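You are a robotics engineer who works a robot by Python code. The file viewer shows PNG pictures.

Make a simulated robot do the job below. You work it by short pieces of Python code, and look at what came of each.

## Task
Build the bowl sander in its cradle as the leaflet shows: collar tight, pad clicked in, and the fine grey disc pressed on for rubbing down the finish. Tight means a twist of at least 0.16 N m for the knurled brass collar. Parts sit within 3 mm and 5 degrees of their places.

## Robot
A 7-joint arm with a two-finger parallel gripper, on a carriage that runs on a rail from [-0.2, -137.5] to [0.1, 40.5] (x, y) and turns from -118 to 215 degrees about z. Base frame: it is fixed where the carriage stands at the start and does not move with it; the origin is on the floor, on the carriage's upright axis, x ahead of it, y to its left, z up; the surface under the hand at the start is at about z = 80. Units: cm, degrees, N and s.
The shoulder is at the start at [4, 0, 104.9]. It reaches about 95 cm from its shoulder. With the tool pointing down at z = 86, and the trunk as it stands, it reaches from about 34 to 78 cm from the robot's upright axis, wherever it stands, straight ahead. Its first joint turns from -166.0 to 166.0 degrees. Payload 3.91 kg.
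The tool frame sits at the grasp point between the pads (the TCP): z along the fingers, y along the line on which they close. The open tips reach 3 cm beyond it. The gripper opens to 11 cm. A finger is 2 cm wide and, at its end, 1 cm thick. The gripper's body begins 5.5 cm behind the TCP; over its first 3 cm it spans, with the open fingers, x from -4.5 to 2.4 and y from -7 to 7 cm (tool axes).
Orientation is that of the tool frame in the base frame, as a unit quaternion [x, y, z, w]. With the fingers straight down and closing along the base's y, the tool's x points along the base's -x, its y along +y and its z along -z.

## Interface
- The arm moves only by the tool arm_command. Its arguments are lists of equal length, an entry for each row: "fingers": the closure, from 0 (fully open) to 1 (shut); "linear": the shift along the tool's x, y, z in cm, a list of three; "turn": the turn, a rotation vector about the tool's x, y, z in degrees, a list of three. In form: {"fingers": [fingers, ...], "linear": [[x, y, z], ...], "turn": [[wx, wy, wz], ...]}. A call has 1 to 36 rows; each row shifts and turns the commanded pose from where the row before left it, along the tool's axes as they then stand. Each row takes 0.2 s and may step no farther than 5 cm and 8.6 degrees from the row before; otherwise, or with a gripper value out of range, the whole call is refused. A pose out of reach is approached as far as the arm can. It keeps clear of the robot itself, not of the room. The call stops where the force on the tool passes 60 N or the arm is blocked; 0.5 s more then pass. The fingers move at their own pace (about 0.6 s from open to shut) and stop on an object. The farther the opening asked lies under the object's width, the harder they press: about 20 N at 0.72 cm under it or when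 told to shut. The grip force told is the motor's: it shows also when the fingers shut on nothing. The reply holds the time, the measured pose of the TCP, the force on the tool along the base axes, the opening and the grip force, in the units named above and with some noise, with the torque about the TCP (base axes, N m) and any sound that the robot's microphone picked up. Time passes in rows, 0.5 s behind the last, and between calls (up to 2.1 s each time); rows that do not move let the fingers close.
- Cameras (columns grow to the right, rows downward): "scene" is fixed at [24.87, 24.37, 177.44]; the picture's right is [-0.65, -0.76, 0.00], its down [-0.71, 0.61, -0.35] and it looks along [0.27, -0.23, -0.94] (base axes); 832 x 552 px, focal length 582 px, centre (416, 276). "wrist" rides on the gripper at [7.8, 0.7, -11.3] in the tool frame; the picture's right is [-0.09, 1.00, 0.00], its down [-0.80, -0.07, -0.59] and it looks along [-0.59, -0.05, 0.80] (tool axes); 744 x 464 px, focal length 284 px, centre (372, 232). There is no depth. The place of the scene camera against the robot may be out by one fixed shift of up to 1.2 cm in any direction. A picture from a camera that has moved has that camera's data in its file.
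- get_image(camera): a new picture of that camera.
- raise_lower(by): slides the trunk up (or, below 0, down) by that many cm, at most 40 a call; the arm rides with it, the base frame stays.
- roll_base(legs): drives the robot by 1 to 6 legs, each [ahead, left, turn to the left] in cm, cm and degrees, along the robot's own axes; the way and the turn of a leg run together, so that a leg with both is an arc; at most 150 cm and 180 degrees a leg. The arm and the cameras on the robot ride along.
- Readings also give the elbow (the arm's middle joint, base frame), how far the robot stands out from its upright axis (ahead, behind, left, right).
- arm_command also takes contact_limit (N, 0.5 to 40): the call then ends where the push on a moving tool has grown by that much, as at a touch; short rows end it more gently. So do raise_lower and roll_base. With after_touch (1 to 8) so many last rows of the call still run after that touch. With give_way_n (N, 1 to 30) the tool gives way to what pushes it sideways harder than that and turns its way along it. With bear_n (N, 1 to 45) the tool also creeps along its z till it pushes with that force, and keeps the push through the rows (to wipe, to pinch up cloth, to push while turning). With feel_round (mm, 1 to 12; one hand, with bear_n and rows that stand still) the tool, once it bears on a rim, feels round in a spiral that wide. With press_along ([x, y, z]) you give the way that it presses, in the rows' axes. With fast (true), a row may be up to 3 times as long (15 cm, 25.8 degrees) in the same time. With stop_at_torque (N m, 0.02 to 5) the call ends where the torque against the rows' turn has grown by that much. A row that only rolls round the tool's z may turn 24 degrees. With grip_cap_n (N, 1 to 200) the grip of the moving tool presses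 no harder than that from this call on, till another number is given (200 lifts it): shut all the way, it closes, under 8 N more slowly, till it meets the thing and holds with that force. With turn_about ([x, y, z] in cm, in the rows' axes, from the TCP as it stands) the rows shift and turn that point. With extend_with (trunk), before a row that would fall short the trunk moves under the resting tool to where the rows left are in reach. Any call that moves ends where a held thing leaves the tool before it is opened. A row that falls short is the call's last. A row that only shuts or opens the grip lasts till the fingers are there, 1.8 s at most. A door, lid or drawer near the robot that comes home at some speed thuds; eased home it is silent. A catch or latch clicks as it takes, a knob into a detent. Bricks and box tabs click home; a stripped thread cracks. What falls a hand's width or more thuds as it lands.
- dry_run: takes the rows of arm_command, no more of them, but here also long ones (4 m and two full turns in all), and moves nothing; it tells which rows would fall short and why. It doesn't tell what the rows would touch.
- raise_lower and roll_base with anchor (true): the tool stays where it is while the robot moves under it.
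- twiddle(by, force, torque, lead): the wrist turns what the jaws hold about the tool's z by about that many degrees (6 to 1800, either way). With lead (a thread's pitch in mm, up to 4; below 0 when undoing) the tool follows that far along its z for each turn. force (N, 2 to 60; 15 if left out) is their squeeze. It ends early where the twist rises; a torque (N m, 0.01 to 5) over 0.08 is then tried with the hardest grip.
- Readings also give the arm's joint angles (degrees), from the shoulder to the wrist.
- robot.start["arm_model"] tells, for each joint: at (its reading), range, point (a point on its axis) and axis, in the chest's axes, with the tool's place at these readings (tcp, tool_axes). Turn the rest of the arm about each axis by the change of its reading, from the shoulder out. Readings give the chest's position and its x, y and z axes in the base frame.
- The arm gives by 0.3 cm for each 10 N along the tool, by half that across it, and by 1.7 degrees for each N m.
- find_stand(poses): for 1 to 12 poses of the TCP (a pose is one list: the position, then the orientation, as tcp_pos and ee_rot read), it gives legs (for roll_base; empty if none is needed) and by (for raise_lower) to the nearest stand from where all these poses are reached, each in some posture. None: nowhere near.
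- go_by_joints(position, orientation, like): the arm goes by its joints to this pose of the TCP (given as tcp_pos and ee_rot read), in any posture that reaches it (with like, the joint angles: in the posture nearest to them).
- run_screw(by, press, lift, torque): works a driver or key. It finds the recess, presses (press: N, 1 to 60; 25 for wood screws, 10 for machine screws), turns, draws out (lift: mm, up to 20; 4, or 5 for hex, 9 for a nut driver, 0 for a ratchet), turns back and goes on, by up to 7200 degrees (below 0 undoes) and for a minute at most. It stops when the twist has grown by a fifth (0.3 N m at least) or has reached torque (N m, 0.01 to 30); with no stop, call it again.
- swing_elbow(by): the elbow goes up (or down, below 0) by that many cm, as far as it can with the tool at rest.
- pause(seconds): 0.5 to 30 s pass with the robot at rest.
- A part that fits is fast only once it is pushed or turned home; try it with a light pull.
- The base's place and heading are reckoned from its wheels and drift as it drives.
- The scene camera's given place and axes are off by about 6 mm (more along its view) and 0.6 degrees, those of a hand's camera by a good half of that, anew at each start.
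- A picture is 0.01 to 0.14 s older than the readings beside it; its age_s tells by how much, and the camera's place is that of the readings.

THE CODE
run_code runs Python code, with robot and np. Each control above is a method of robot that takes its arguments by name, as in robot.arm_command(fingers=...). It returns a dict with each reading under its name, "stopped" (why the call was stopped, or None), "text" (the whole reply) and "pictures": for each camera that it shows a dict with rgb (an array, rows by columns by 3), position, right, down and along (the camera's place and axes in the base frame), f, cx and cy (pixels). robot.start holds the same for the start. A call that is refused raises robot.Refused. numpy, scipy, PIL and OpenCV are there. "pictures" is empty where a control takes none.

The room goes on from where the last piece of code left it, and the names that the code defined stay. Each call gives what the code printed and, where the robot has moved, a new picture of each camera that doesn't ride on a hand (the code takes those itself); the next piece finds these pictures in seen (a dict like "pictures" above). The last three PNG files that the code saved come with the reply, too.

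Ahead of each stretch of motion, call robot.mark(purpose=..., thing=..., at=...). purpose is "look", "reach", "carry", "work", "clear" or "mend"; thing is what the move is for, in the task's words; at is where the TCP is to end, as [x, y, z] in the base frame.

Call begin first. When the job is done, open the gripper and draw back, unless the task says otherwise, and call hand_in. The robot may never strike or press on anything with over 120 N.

Request:
begin()

```text
The code runs in /workdir/runs/start0.
clock: 0.0
tcp_pos: [39.75, -23.15, 110.49]
ee_rot: [0.0, 1.0, 0.0, 0.0]
contact_force: [-0.2, 1.0, 0.2]
wrist_torque: [0.02, 0.01, 0.03]
grip_width: 11.02
grip_force: 0.2
joint angles: [27.1, 6.7, -6.1, 107.5, 0.8, 65.9, -33.5]
elbow: [11.34, -4.12, 142.33]
trunk travel left (down, up): [-49.4, 9.6]
robot x, y, heading: [-0.16, 0.01, 0.2]
stands out: [45.3, 20.9, 61.5, 158.5]
chest position: [0.02, -0.02, 104.9]
chest axes: [[1.0, 0.0, 0.0], [0.0, 1.0, 0.0], [0.0, 0.0, 1.0]]
at 0 s; pictures: scene
```

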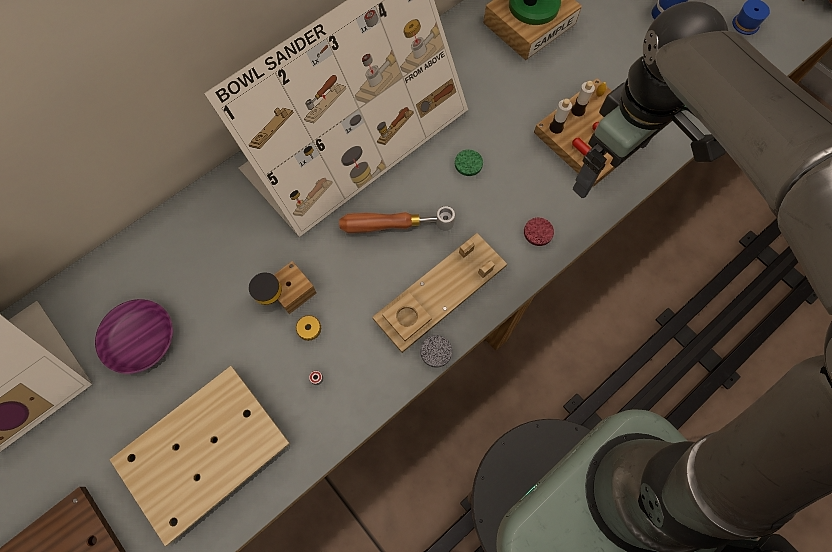

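```python
from PIL import Image
import cv2
print(robot.start.keys())
for k,v in robot.start.items():
    if k not in('pictures',): print(k, v)
s=robot.get_image(camera='scene'); print(s.keys())
w=robot.get_image(camera='wrist')
S=s['pictures']['scene']; W=w['pictures']['wrist']
print({k:v for k,v in S.items() if k!='rgb'}); print({k:v for k,v in W.items() if k!='rgb'})
def crop(P,box,sc,name):
    im=Image.fromarray(P['rgb'] if isinstance(P,dict) else P).crop(box)
    im=im.resize((int(im.width*sc),int(im.height*sc)),Image.LANCZOS); im.save(name)
crop(S,(190,0,490,250),4.5,'a.png')
crop(S,(230,130,580,410),4,'b.png')
crop(W,(0,0,744,464),2,'c.png')
```

```text
dict_keys(['stopped', 'text', 'clock', 'tcp_pos', 'ee_rot', 'contact_force', 'wrist_torque', 'grip_width', 'grip_force', 'joint angles', 'elbow', 'trunk travel left (down, up)', 'robot x, y, heading', 'stands out', 'chest position', 'chest axes', 'pictures', 'arm_model'])
stopped None
text clock: 0.0
tcp_pos: [39.75, -23.15, 110.49]
ee_rot: [0.0, 1.0, 0.0, 0.0]
contact_force: [-0.2, 1.0, 0.2]
wrist_torque: [0.02, 0.01, 0.03]
grip_width: 11.02
grip_force: 0.2
joint angles: [27.1, 6.7, -6.1, 107.5, 0.8, 65.9, -33.5]
elbow: [11.34, -4.12, 142.33]
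trunk travel left (down, up): [-49.4, 9.6]
robot x, y, heading: [-0.16, 0.01, 0.2]
stands out: [45.3, 20.9, 61.5, 158.5]
chest position: [0.02, -0.02, 104.9]
chest axes: [[1.0, 0.0, 0.0], [0.0, 1.0, 0.0], [0.0, 0.0, 1.0]]
clock 0.0
tcp_pos [39.75, -23.15, 110.49]
ee_rot [0.0, 1.0, 0.0, 0.0]
contact_force [-0.2, 1.0, 0.2]
wrist_torque [0.02, 0.01, 0.03]
grip_width 11.02
grip_force 0.2
joint angles [27.1, 6.7, -6.1, 107.5, 0.8, 65.9, -33.5]
elbow [11.34, -4.12, 142.33]
trunk travel left (down, up) [-49.4, 9.6]
robot x, y, heading [-0.16, 0.01, 0.2]
stands out [45.3, 20.9, 61.5, 158.5]
chest position [0.02, -0.02, 104.9]
chest axes [[1.0, 0.0, 0.0], [0.0, 1.0, 0.0], [0.0, 0.0, 1.0]]
arm_model {'at': [27.14, 6.69, -6.1, 107.46, 0.78, 65.89, -33.52], 'range': [[-164.0, 164.0], [-84.0, 118.0], [-147.0, 147.0], [2.0, 147.0], [-164.0, 164.0], [-115.0, 115.0], [-172.0, 172.0]], 'point': [[4.0, 0.0, -16.0], [4.0, 0.0, 0.0], [5.18, -0.61, 11.32], [11.08, -4.08, 37.3], [21.16, -10.7, 36.05], [39.78, -23.04, 26.05], [39.78, -23.04, 19.05]], 'axis': [[0.0, 0.0, -1.0], [0.4562, 0.8899, 0.0], [0.1036, -0.0531, 0.9932], [0.5476, 0.8366, -0.0124], [0.7609, -0.5041, -0.4085], [0.5523, 0.8336, 0.0001], [0.0, 0.0001, -1.0]], 'slides': [False, False, False, False, False, False, False], 'tcp': [39.78, -23.04, 5.55], 'tool_axes': [[-1.0, 0.0001, 0.0], [0.0001, 1.0, 0.0001], [0.0, 0.0001, -1.0]]}
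dict_keys(['stopped', 'text', 'taken', 'pictures'])
{'position': array([ 24.87,  24.37, 177.44]), 'right': array([-0.6513, -0.7588,  0.    ]), 'down': array([-0.7102,  0.6096, -0.3522]), 'along': array([ 0.2672, -0.2294, -0.9359]), 'f': 581.5, 'cx': 416.0, 'cy': 276.0, 'age_s': 0.045}
{'position': array([ 31.9 , -22.4 , 121.72]), 'right': array([8.800e-02, 9.961e-01, 4.000e-04]), 'down': array([ 0.8009, -0.071 ,  0.5947]), 'along': array([ 0.5924, -0.052 , -0.804 ]), 'f': 283.7, 'cx': 372.0, 'cy': 232.0, 'age_s': 0.05}
at 0 s; pictures: a.png, b.png, c.png
```

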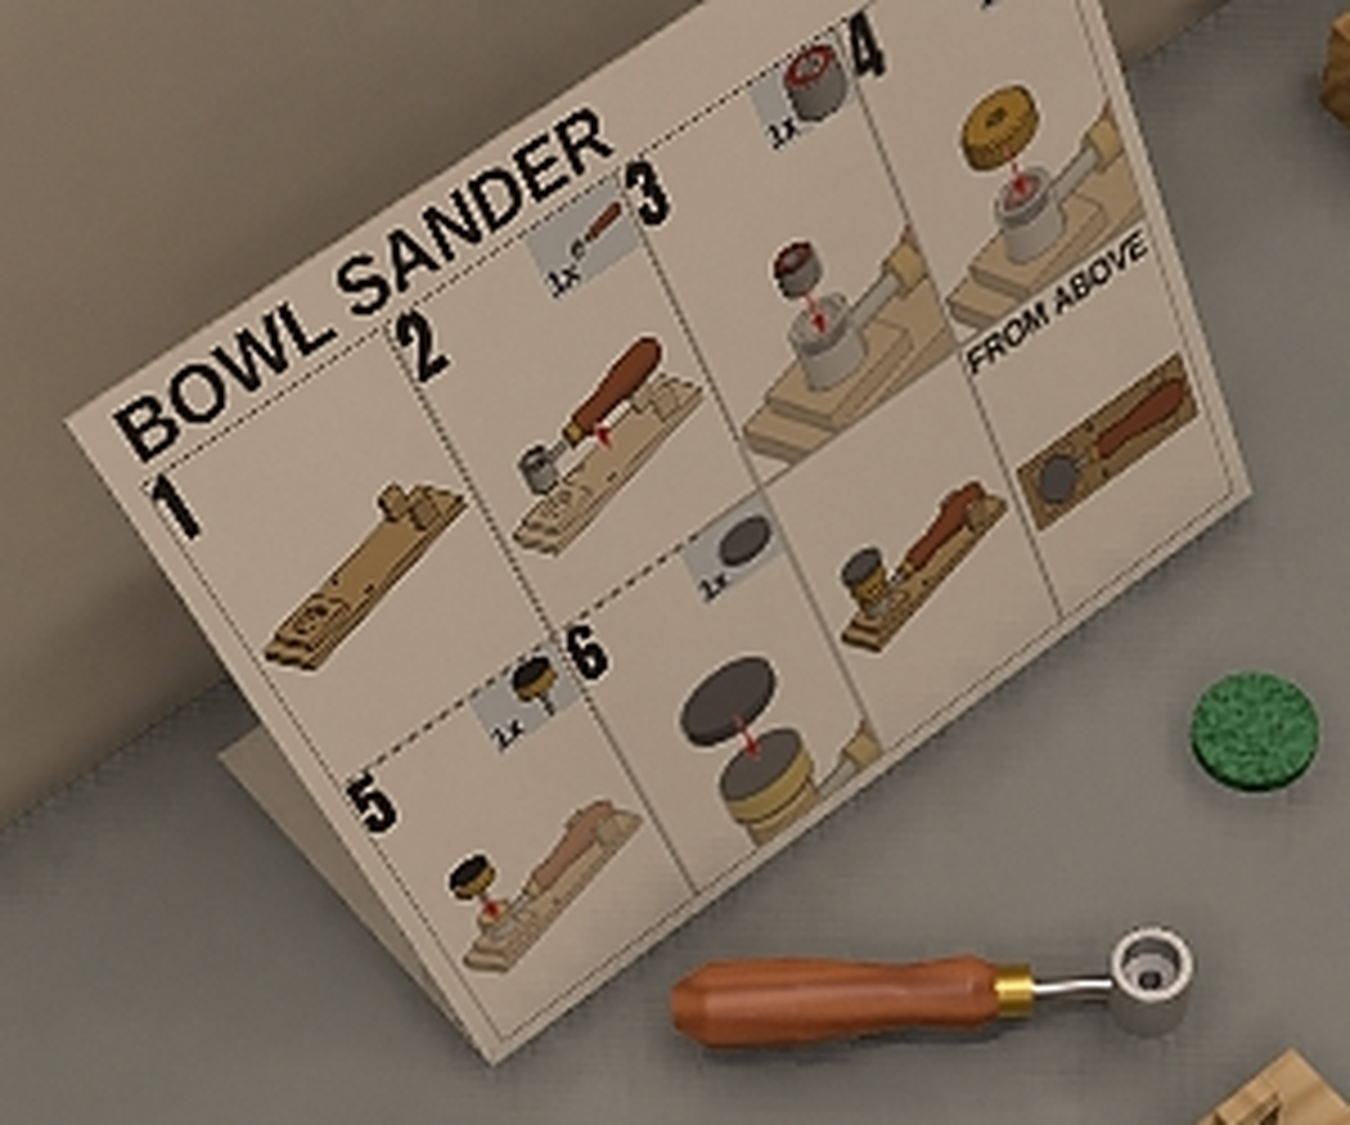

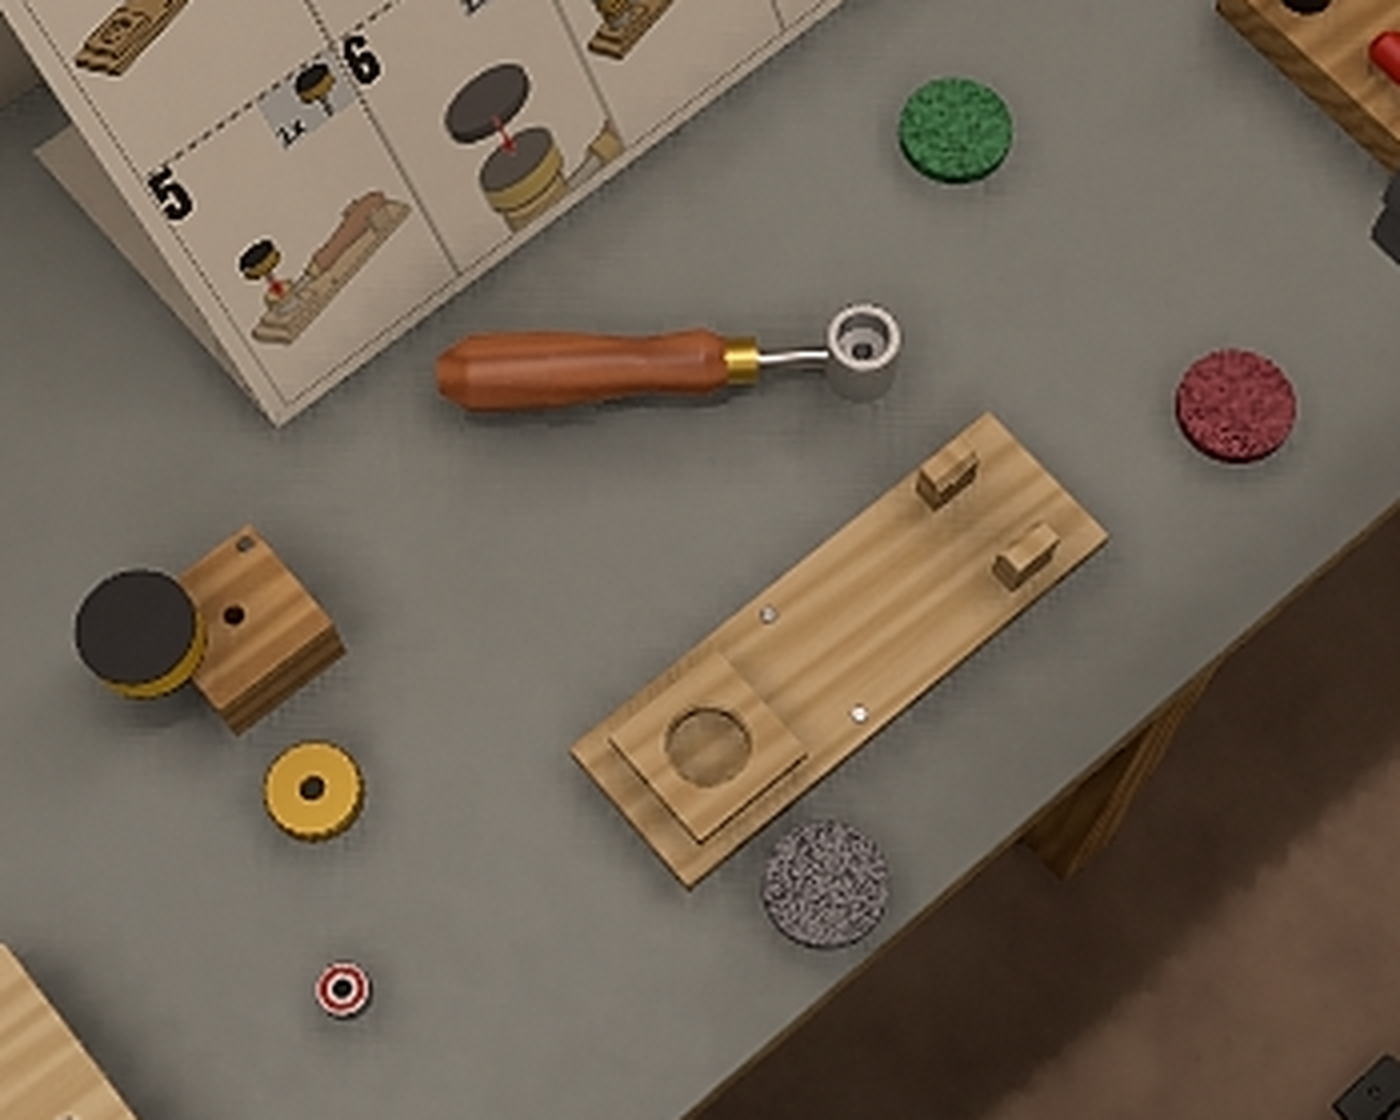

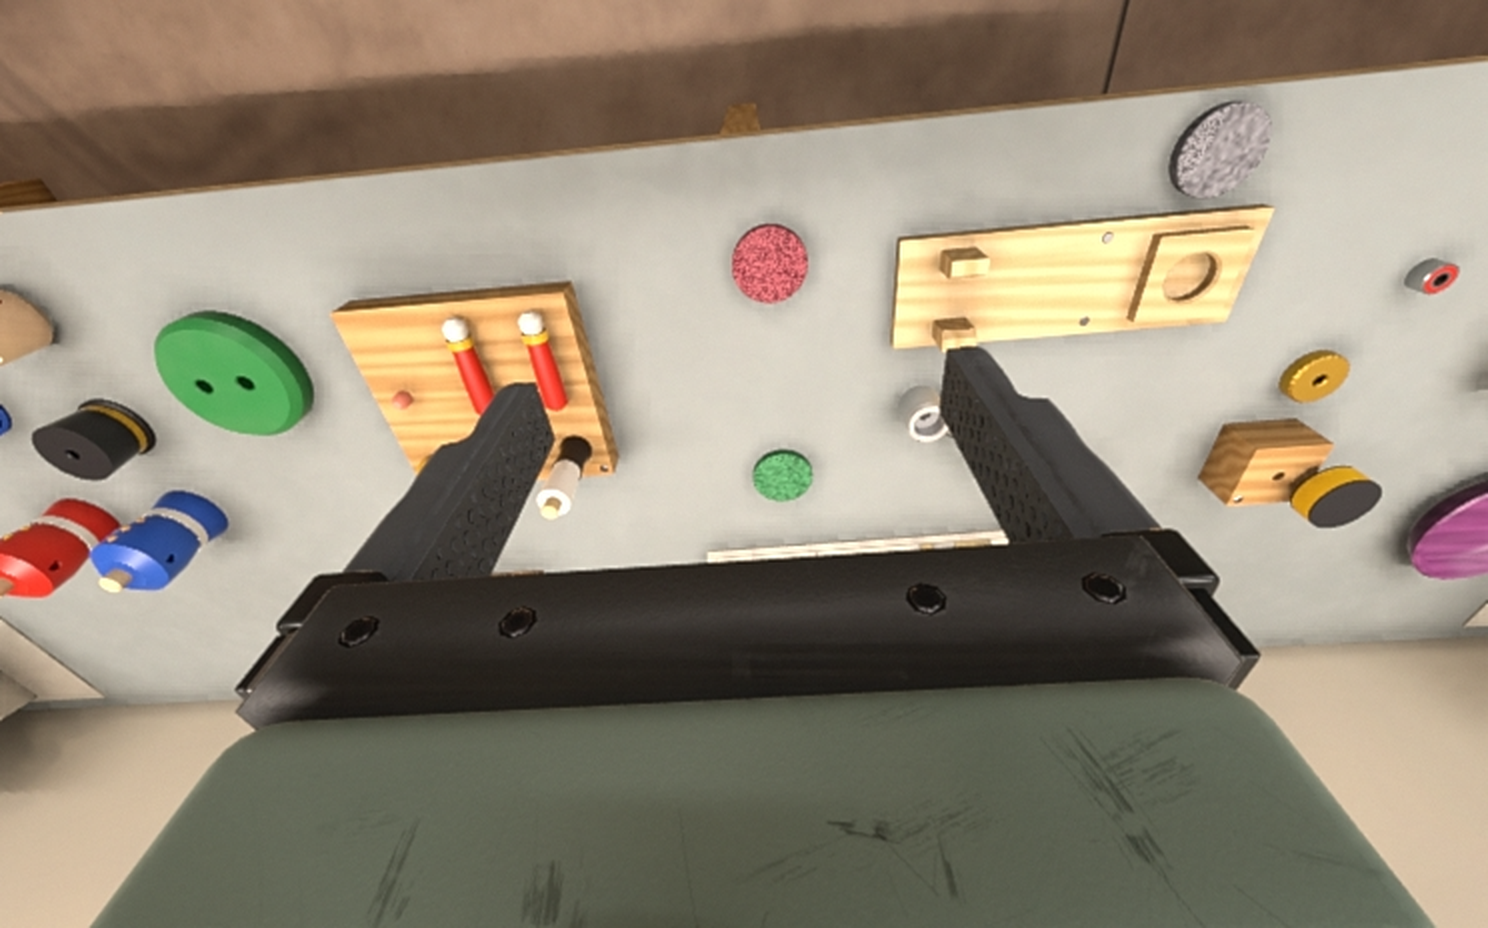

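```python
from scipy.spatial.transform import Rotation as Rot
def grab(cam,n=6):
    ps=[robot.get_image(camera=cam)['pictures'][cam] for _ in range(n)]
    P=dict(ps[-1]); P['rgb']=np.clip(np.mean([p['rgb'].astype(float) for p in ps],0)+.5,0,255).astype(np.uint8)
    for k in('position','right','down','along'): P[k]=np.mean([np.array(p[k],float) for p in ps],0)
    return P
def ray(P,u,v):
    d=np.array(P['along'])+(u-P['cx'])/P['f']*np.array(P['right'])+(v-P['cy'])/P['f']*np.array(P['down'])
    return np.array(P['position'],float),d/np.linalg.norm(d)
def onz(P,u,v,z):
    o,d=ray(P,u,v); return o+d*(z-o[2])/d[2]
def proj(P,X):
    d=np.asarray(X,float)-P['position']; z=d@P['along']
    return np.stack([P['cx']+P['f']*(d@P['right'])/z,P['cy']+P['f']*(d@P['down'])/z],-1)
def tri(obs):
    A=np.zeros((3,3));b=np.zeros(3)
    for P,u,v in obs:
        o,d=ray(P,u,v);M=np.eye(3)-np.outer(d,d);A+=M;b+=M@o
    X=np.linalg.solve(A,b)
    return X,[np.round(proj(P,X)-[u,v],1) for P,u,v in obs]
S0=grab('scene',12); W0=grab('wrist',12)
print(robot.get_image(camera='scene')['text'])
# rectify the leaflet
src=np.float32([[204.5,93],[417,-37],[468.5,110],[300,237]])
M=cv2.getPerspectiveTransform(src,np.float32([[0,0],[1500,0],[1500,1000],[0,1000]]))
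Image.fromarray(cv2.warpPerspective(S0['rgb'],M,(1500,1000),flags=cv2.INTER_LANCZOS4)).save('a.png')
crop(S0,(325,185,525,375),7,'b.png')
crop(S0,(235,250,345,395),9,'c.png')
```

```text
taken
at 0 s; pictures: a.png, b.png, c.png
```

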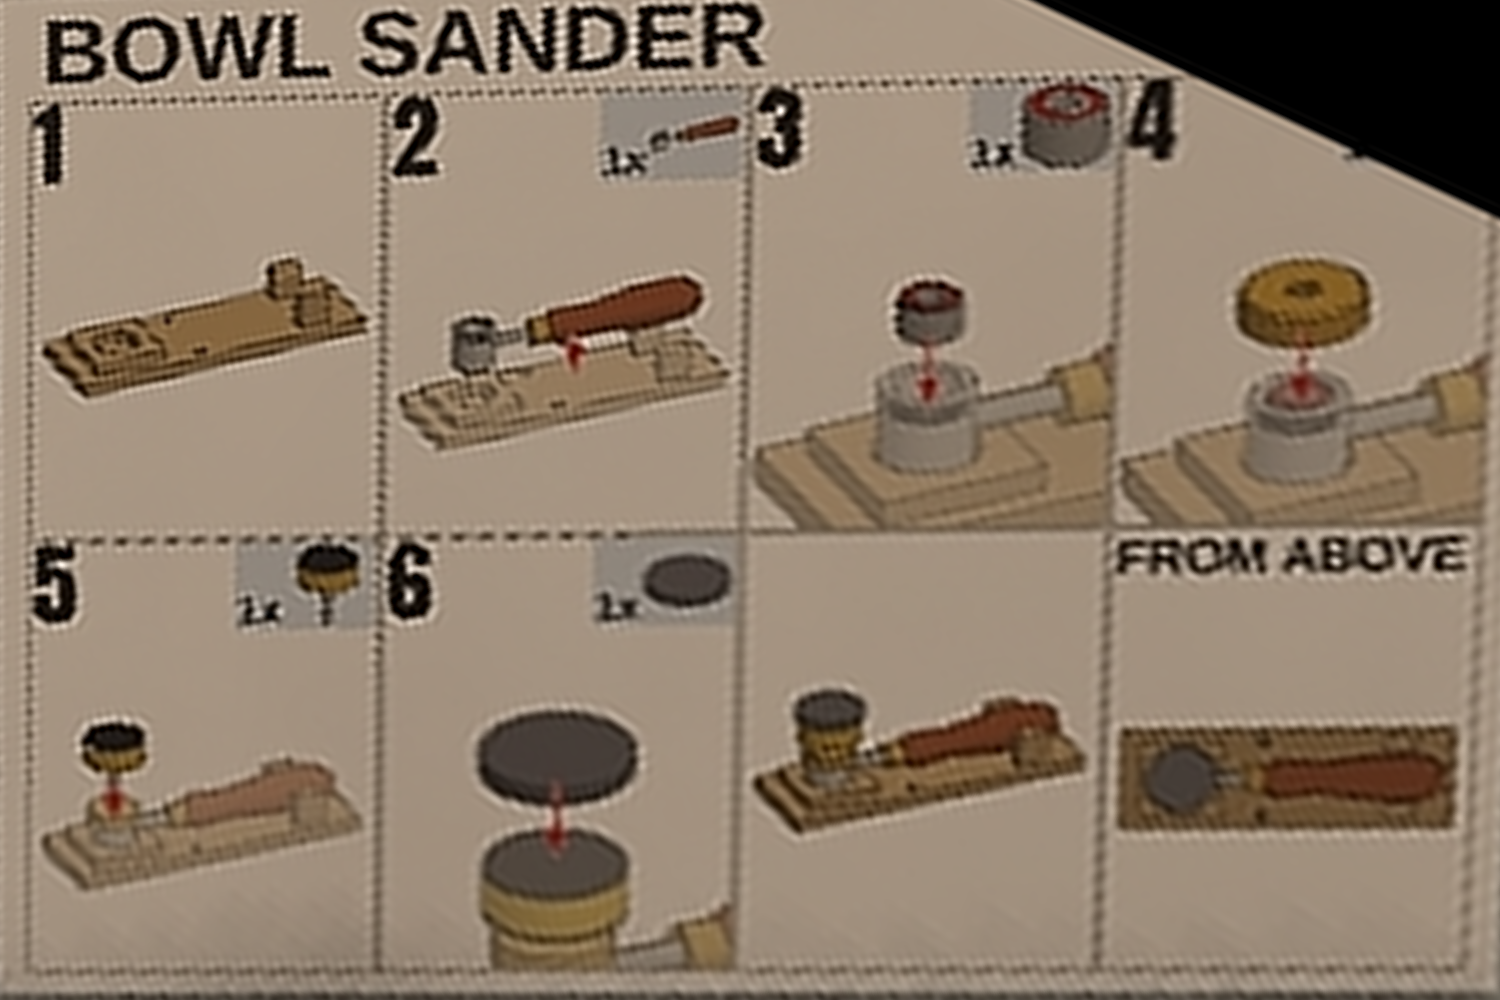

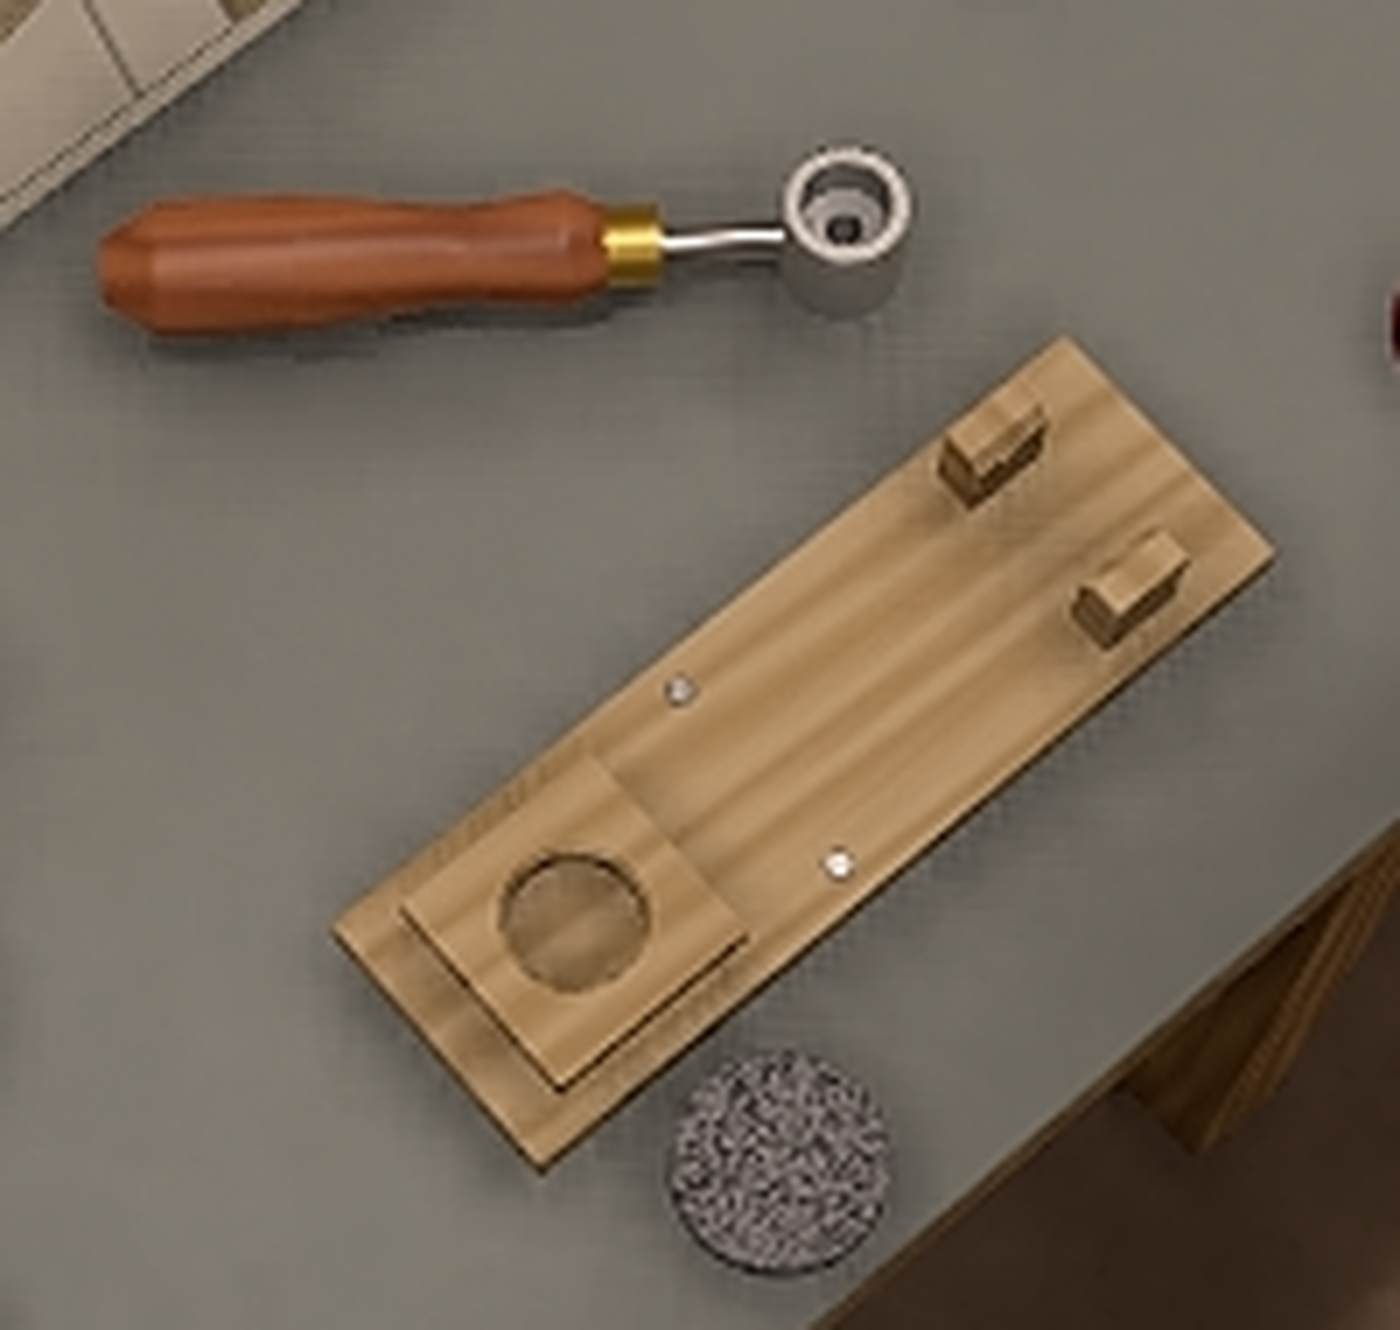

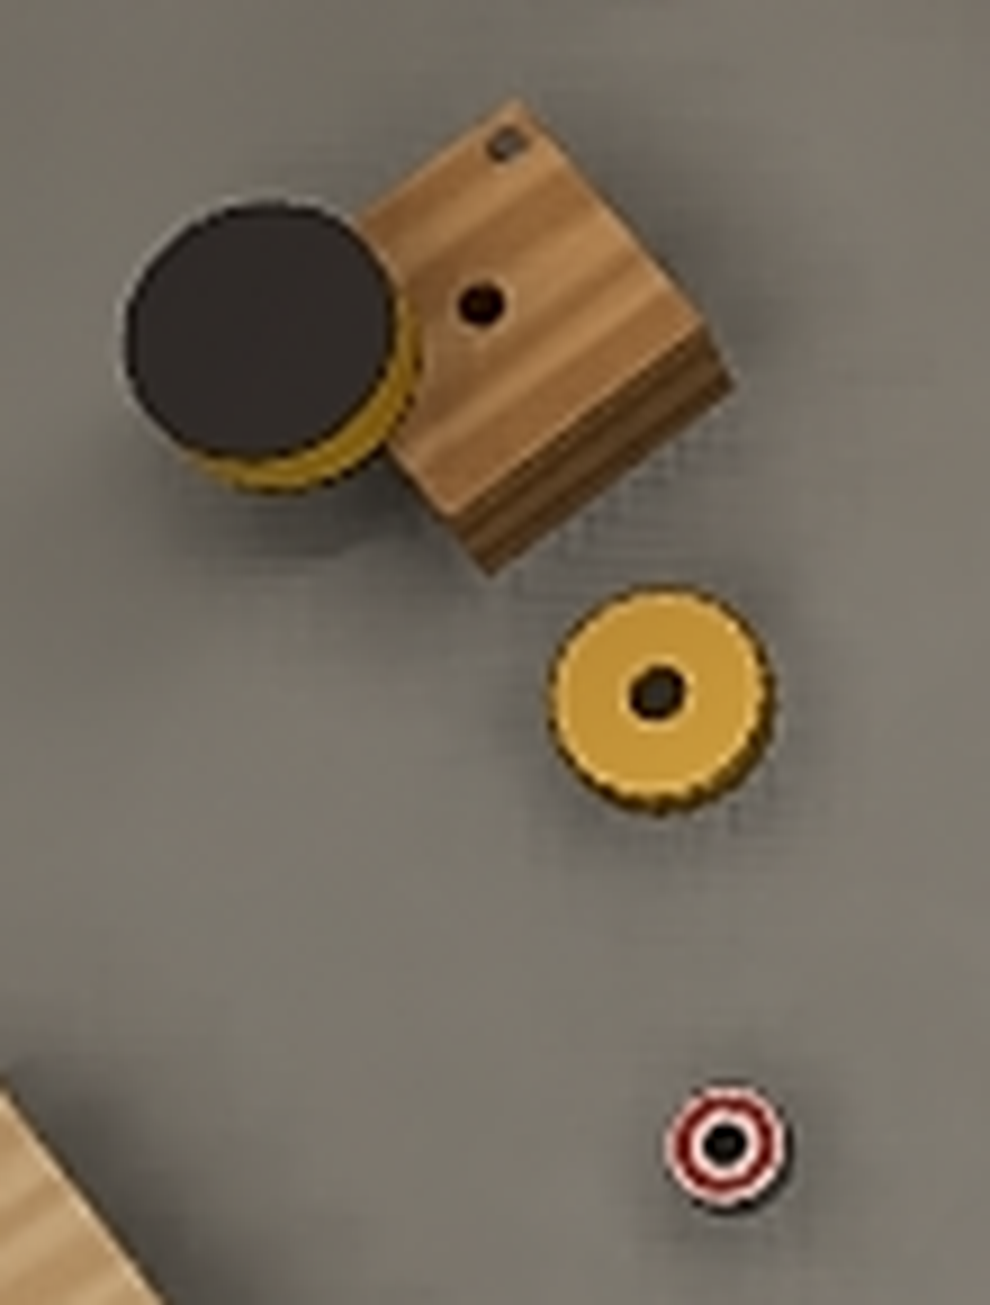

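```python
crop(W0,(430,35,660,235),6,'a.png')
crop(W0,(590,115,744,275),8,'b.png')
crop(W0,(340,100,500,290),6,'c.png')
```

```text
at 0 s; pictures: a.png, b.png, c.png
```

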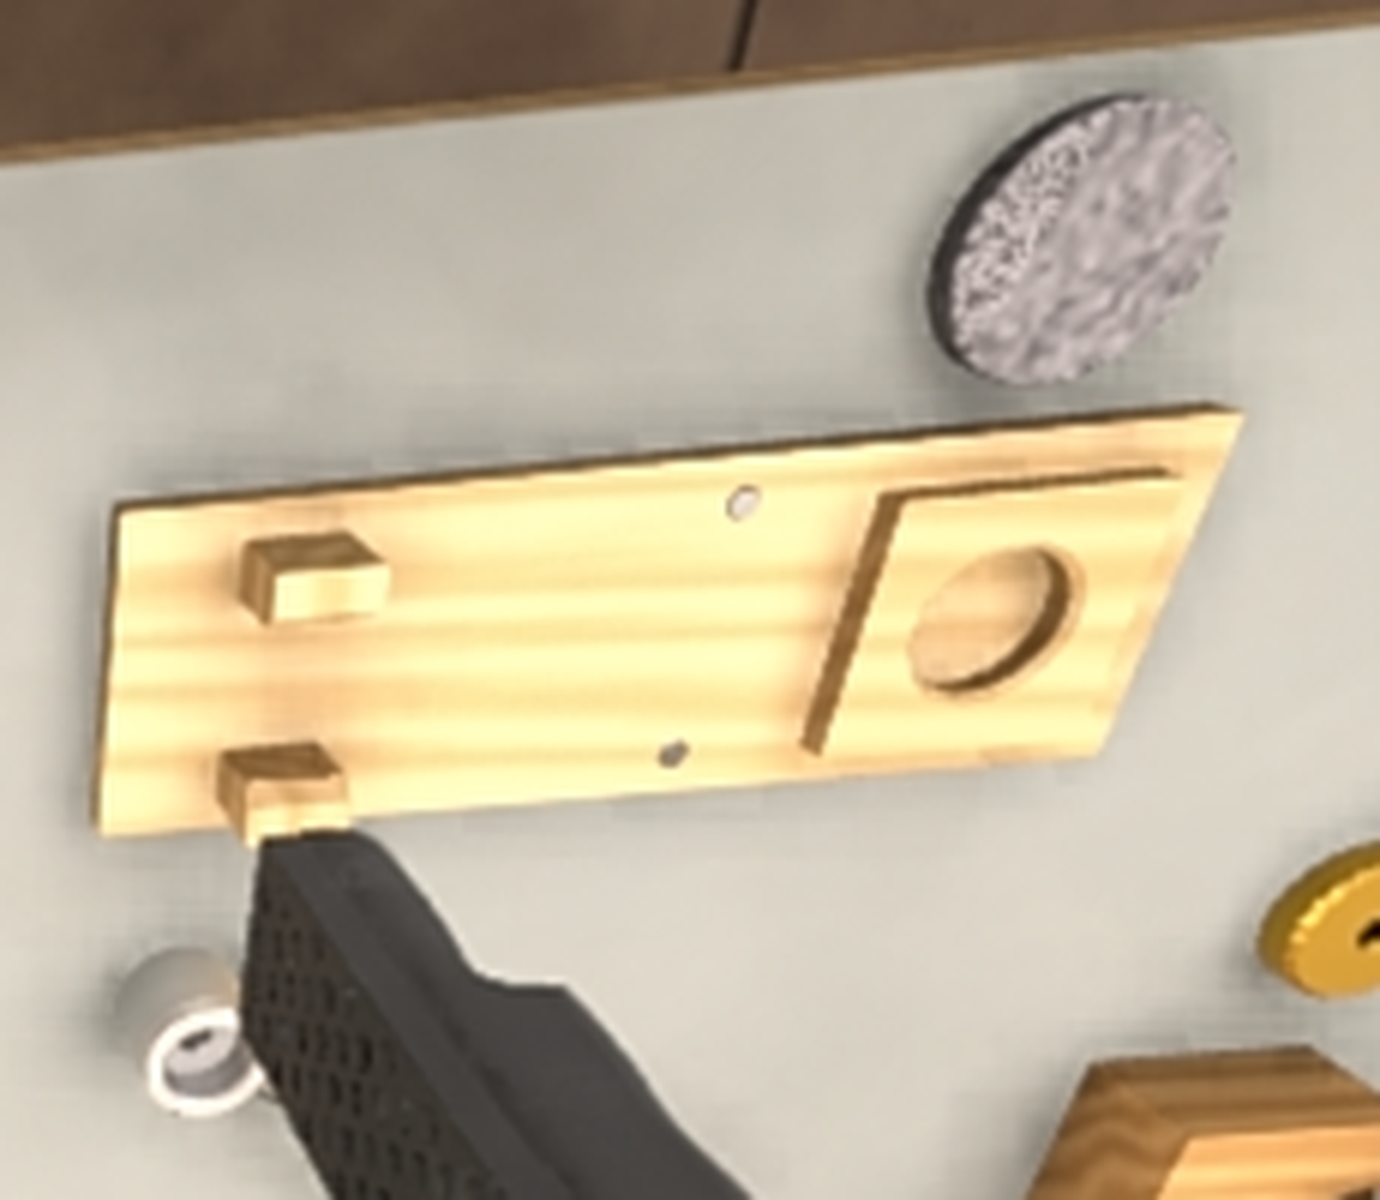

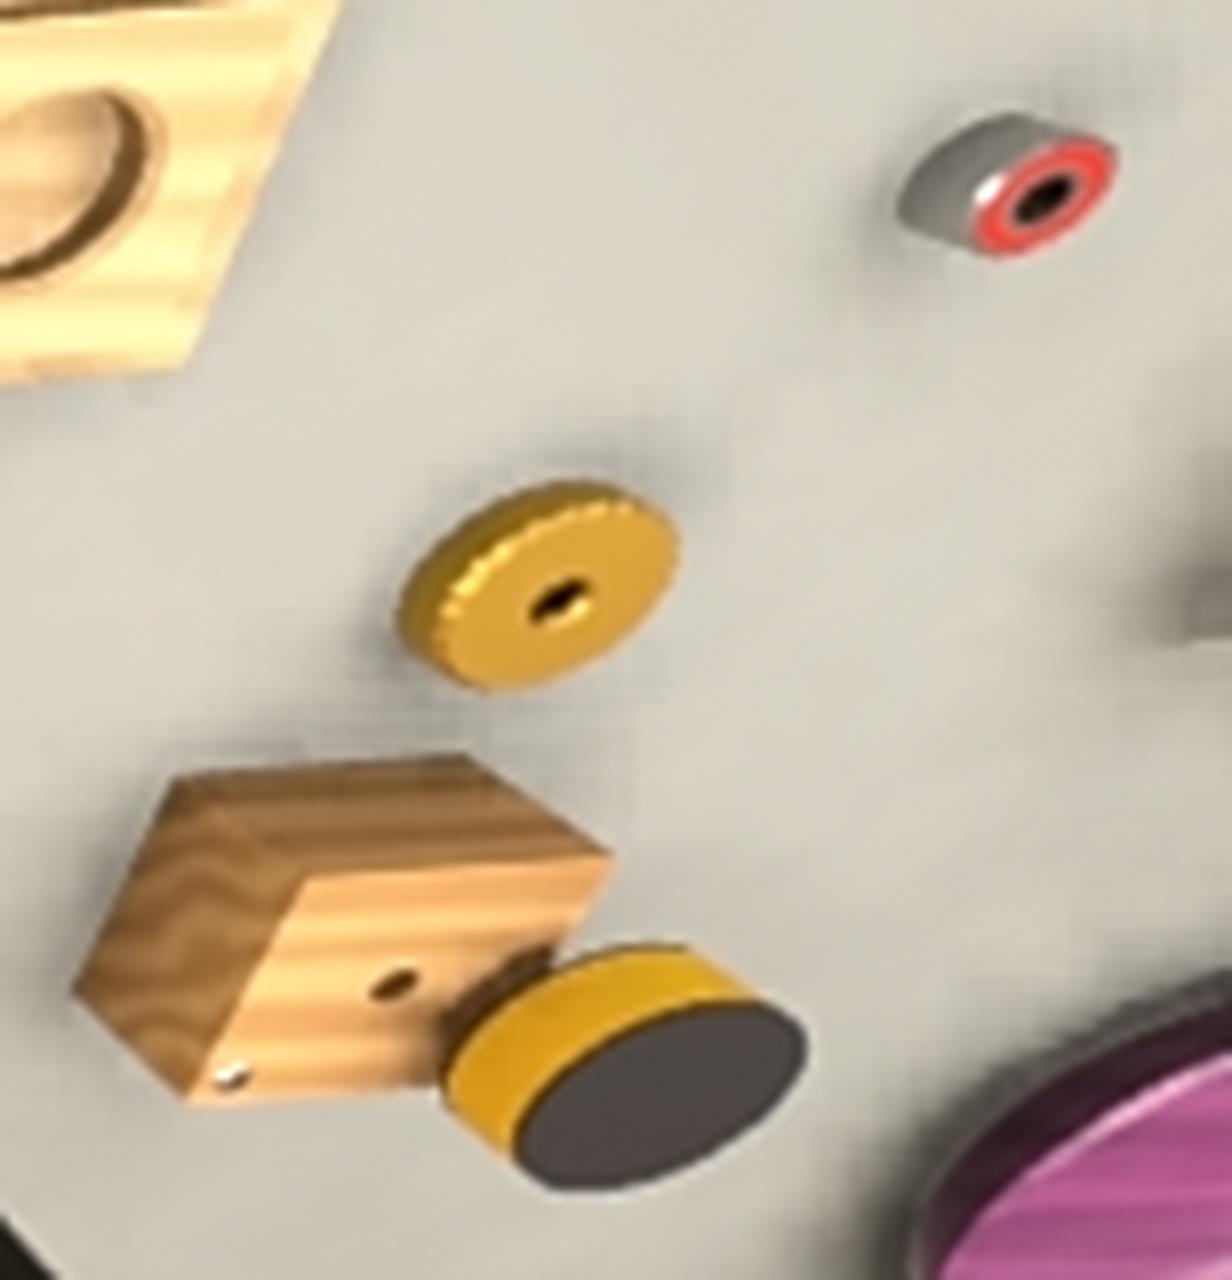

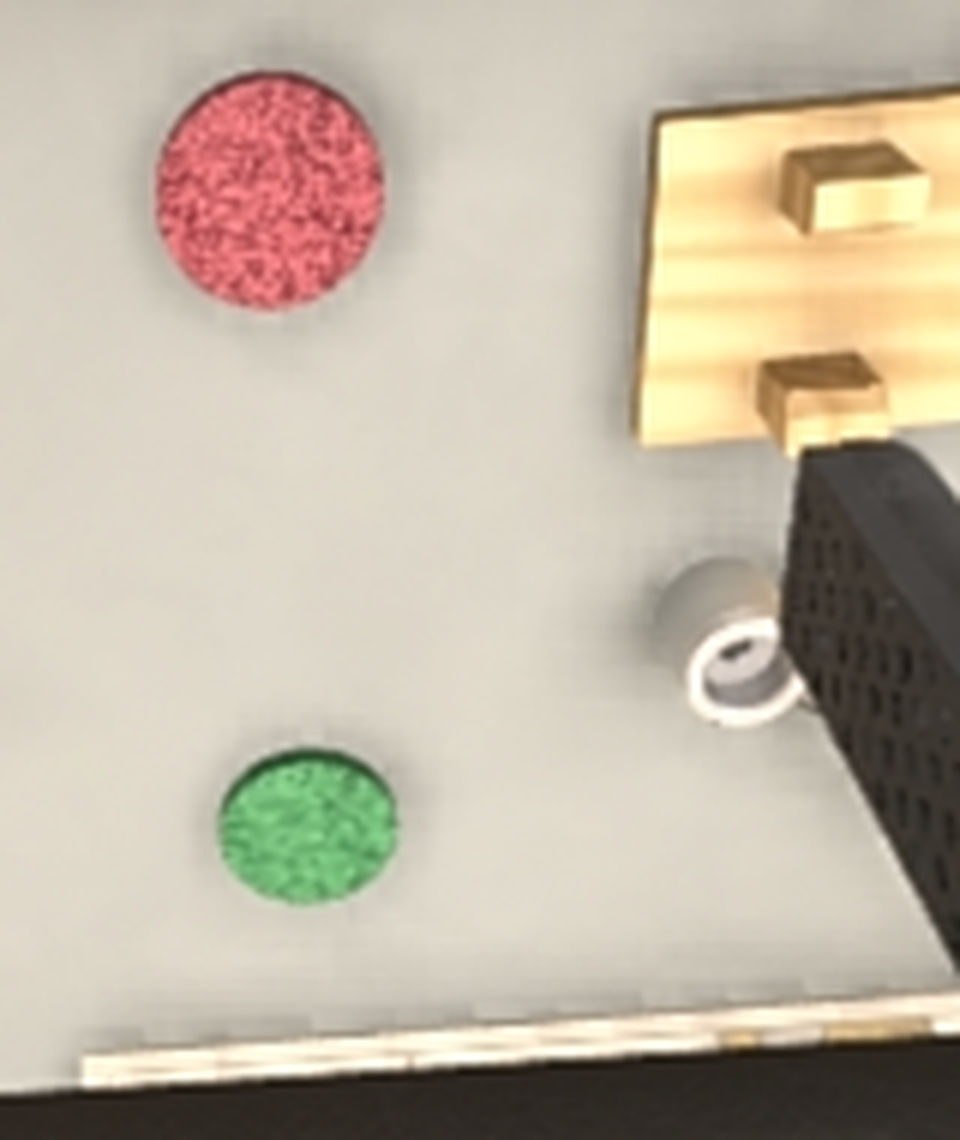

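```python
np.set_printoptions(precision=2,suppress=True,linewidth=160)
sb=lambda x,y:(325+x/7,185+y/7); sc_=lambda x,y:(235+x/9,250+y/9)
wa=lambda x,y:(430+x/6,35+y/6); wb=lambda x,y:(590+x/8,115+y/8); wc=lambda x,y:(340+x/6,100+y/6)
pts={'scrN':(sb(838,864),wa(742,501)),'scrF':(sb(680,690),wa(673,753)),
'cFm':(sb(1064,337),wa(102,836)),'cNm':(sb(1276,549),wa(120,515)),'cNp':(sb(540,1170),wa(1245,413)),'cFp':(sb(330,928),wa(1100,755)),
'bNm':(sb(748,932),wa(906,502)),'bFm':(sb(589,750),wa(820,755)),'bNp':(sb(559,1087),wa(1185,478)),
'rec':(sb(574,920),wa(997,620)),'head':(sb(846,204),wa(208,1062)),'grey':(sb(780,1160),wa(1092,242)),
'bear':(sc_(724,1144),wb(1044,197)),'collar':(sc_(657,692),wb(560,602)),'pad':(sc_(261,329),wb(661,1096)),'sthole':(sc_(481,304),wb(394,985)),
'sFm':(sc_(517,97),wb(188,1105)),'sNm':(sc_(704,324),wb(305,877)),'sNp':(sc_(449,519),wb(615,853)),
'sNm0':(sc_(737,383),wb(176,778)),'sNp0':(sc_(489,578),wb(468,754)),
'red':((539,231.2),wc(270,195)),'green':((468.9,161.8),wc(309,832))}
for k,(a,b) in pts.items():
    X,r=tri([(S0,*a),(W0,*b)]); print(k,X,r)
for n,p in dict(hend=sb(100,268),fat1=sb(200,196),fat2=sb(200,338),neck1=sb(430,206),neck2=sb(430,304),b1=sb(560,190),b2=sb(560,304),fer=sb(632,246)).items(): print(n,onz(S0,*p,81.7))
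for p in [(300,237),(468.5,110),(238,168)]: print(onz(S0,*p,80))
```

```text
scrN [44.43  1.08 81.9 ] [array([-0. , -0.1]), array([ 0. , -0.2])]
scrF [50.36  1.08 81.98] [array([-0., -0.]), array([ 0. , -0.1])]
cFm [ 51.23 -12.72  82.13] [array([-0.1, -0.3]), array([ 0.1, -0.3])]
cNm [ 43.45 -12.83  81.99] [array([-0.1, -0.2]), array([ 0.1, -0.4])]
cNp [43.45 11.55 81.8 ] [array([-0.3, -0.5]), array([ 0.3, -0.8])]
cFp [51.32 11.57 81.91] [array([-0.1, -0.3]), array([ 0.1, -0.4])]
bNm [44.42  4.1  82.86] [array([-0.2, -0.3]), array([ 0.2, -0.6])]
bFm [50.34  4.04 82.92] [array([0.1, 0.2]), array([-0.1,  0.2])]
bNp [44.47 10.04 82.78] [array([-0.2, -0.3]), array([ 0.2, -0.5])]
rec [47.34  7.1  82.83] [array([-0. , -0.1]), array([ 0. , -0.1])]
head [ 56.87 -10.12  84.38] [array([0.1, 0.2]), array([-0.1,  0.2])]
grey [39.84  7.01 81.6 ] [array([-0. , -0.1]), array([ 0. , -0.2])]
bear [49.39 25.12 82.06] [array([0., 0.]), array([-0., -0.])]
collar [57.08 20.9  81.93] [array([0., 0.]), array([-0., -0.])]
pad [65.33 22.48 87.49] [array([0.1, 0.4]), array([-0.2,  0.4])]
sthole [64.32 18.98 84.74] [array([0.1, 0.2]), array([-0.1,  0.2])]
sFm [67.22 15.98 84.86] [array([0.1, 0.2]), array([-0.1,  0.2])]
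sNm [61.34 16.01 84.66] [array([-0. , -0.1]), array([ 0. , -0.1])]
sNp [61.34 21.93 84.61] [array([0. , 0.1]), array([-0.1,  0.1])]
sNm0 [61.36 15.94 81.  ] [array([0. , 0.1]), array([-0. ,  0.1])]
sNp0 [61.35 21.95 80.88] [array([0., 0.]), array([-0.,  0.])]
red [ 44.31 -21.66  81.73] [array([-0.1, -0.2]), array([ 0.1, -0.4])]
green [ 63.12 -21.69  81.86] [array([0. , 0.4]), array([-0.2,  0.4])]
hend [69.09  4.82 81.7 ]
fat1 [69.03  1.55 81.7 ]
fat2 [65.83  4.1  81.7 ]
neck1 [64.88 -2.84 81.7 ]
neck2 [62.7  -1.03 81.7 ]
b1 [63.02 -5.72 81.7 ]
b2 [60.5  -3.59 81.7 ]
fer [60.55 -6.09 81.7 ]
[72.37 11.67 80.  ]
[ 72.83 -30.68  80.  ]
[91.86 12.02 80.  ]
at 0 s; pictures: none, as the robot has not moved
```

```python
for i in range(3):
    p=robot.get_image(camera='wrist')['pictures']['wrist']; print(np.array2string(p['position'],precision=4),np.array2string(p['along'],precision=5))
R0=Rot.from_quat(robot.start['ee_rot']).as_matrix(); p0=np.array(robot.start['tcp_pos'])
print(R0.T@(W0['position']-p0), np.array2string(R0.T@np.array([W0['right'],W0['down'],W0['along']]).T,precision=4))
def overlay(P,box,sc,name,curves=(),pts=()):
    im=Image.fromarray(P['rgb']).crop(box); im=np.array(im.resize((int(im.width*sc),int(im.height*sc)),Image.BICUBIC))
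    cols=[(0,255,0),(255,0,255),(0,200,255),(255,0,0),(255,255,0),(0,0,255)]
    for i,c in enumerate(curves):
        q=(proj(P,c)-box[:2])*sc-0.5
        cv2.polylines(im,[np.round(q*16).astype(np.int32)],False,cols[i%6],1,cv2.LINE_AA,4)
    for X in pts:
        q=(proj(P,X)-box[:2])*sc
        cv2.drawMarker(im,(int(q[0]),int(q[1])),(255,0,0),cv2.MARKER_CROSS,12,1)
    Image.fromarray(im).save(name)
cur=[np.array([[1,s*5.5,-4],[1,s*5.5,3],[-1,s*5.5,3],[-1,s*5.5,-4]])@R0.T+p0 for s in(1,-1)]
Wg=dict(W0); Wg['rgb']=(255*(W0['rgb']/255.)**0.55).astype(np.uint8)
overlay(Wg,(160,170,310,310),8,'a.png',cur); overlay(Wg,(450,160,600,300),8,'b.png',cur)
```

```text
[ 31.9  -22.4  121.72] [ 0.5924 -0.052  -0.804 ]
[ 31.9  -22.4  121.72] [ 0.5924 -0.052  -0.804 ]
[ 31.9  -22.4  121.72] [ 0.5924 -0.052  -0.804 ]
[  7.85   0.75 -11.23] [[-0.088  -0.8009 -0.5924]
 [ 0.9961 -0.071  -0.052 ]
 [-0.0004 -0.5947  0.804 ]]
at 0 s; pictures: a.png, b.png
```

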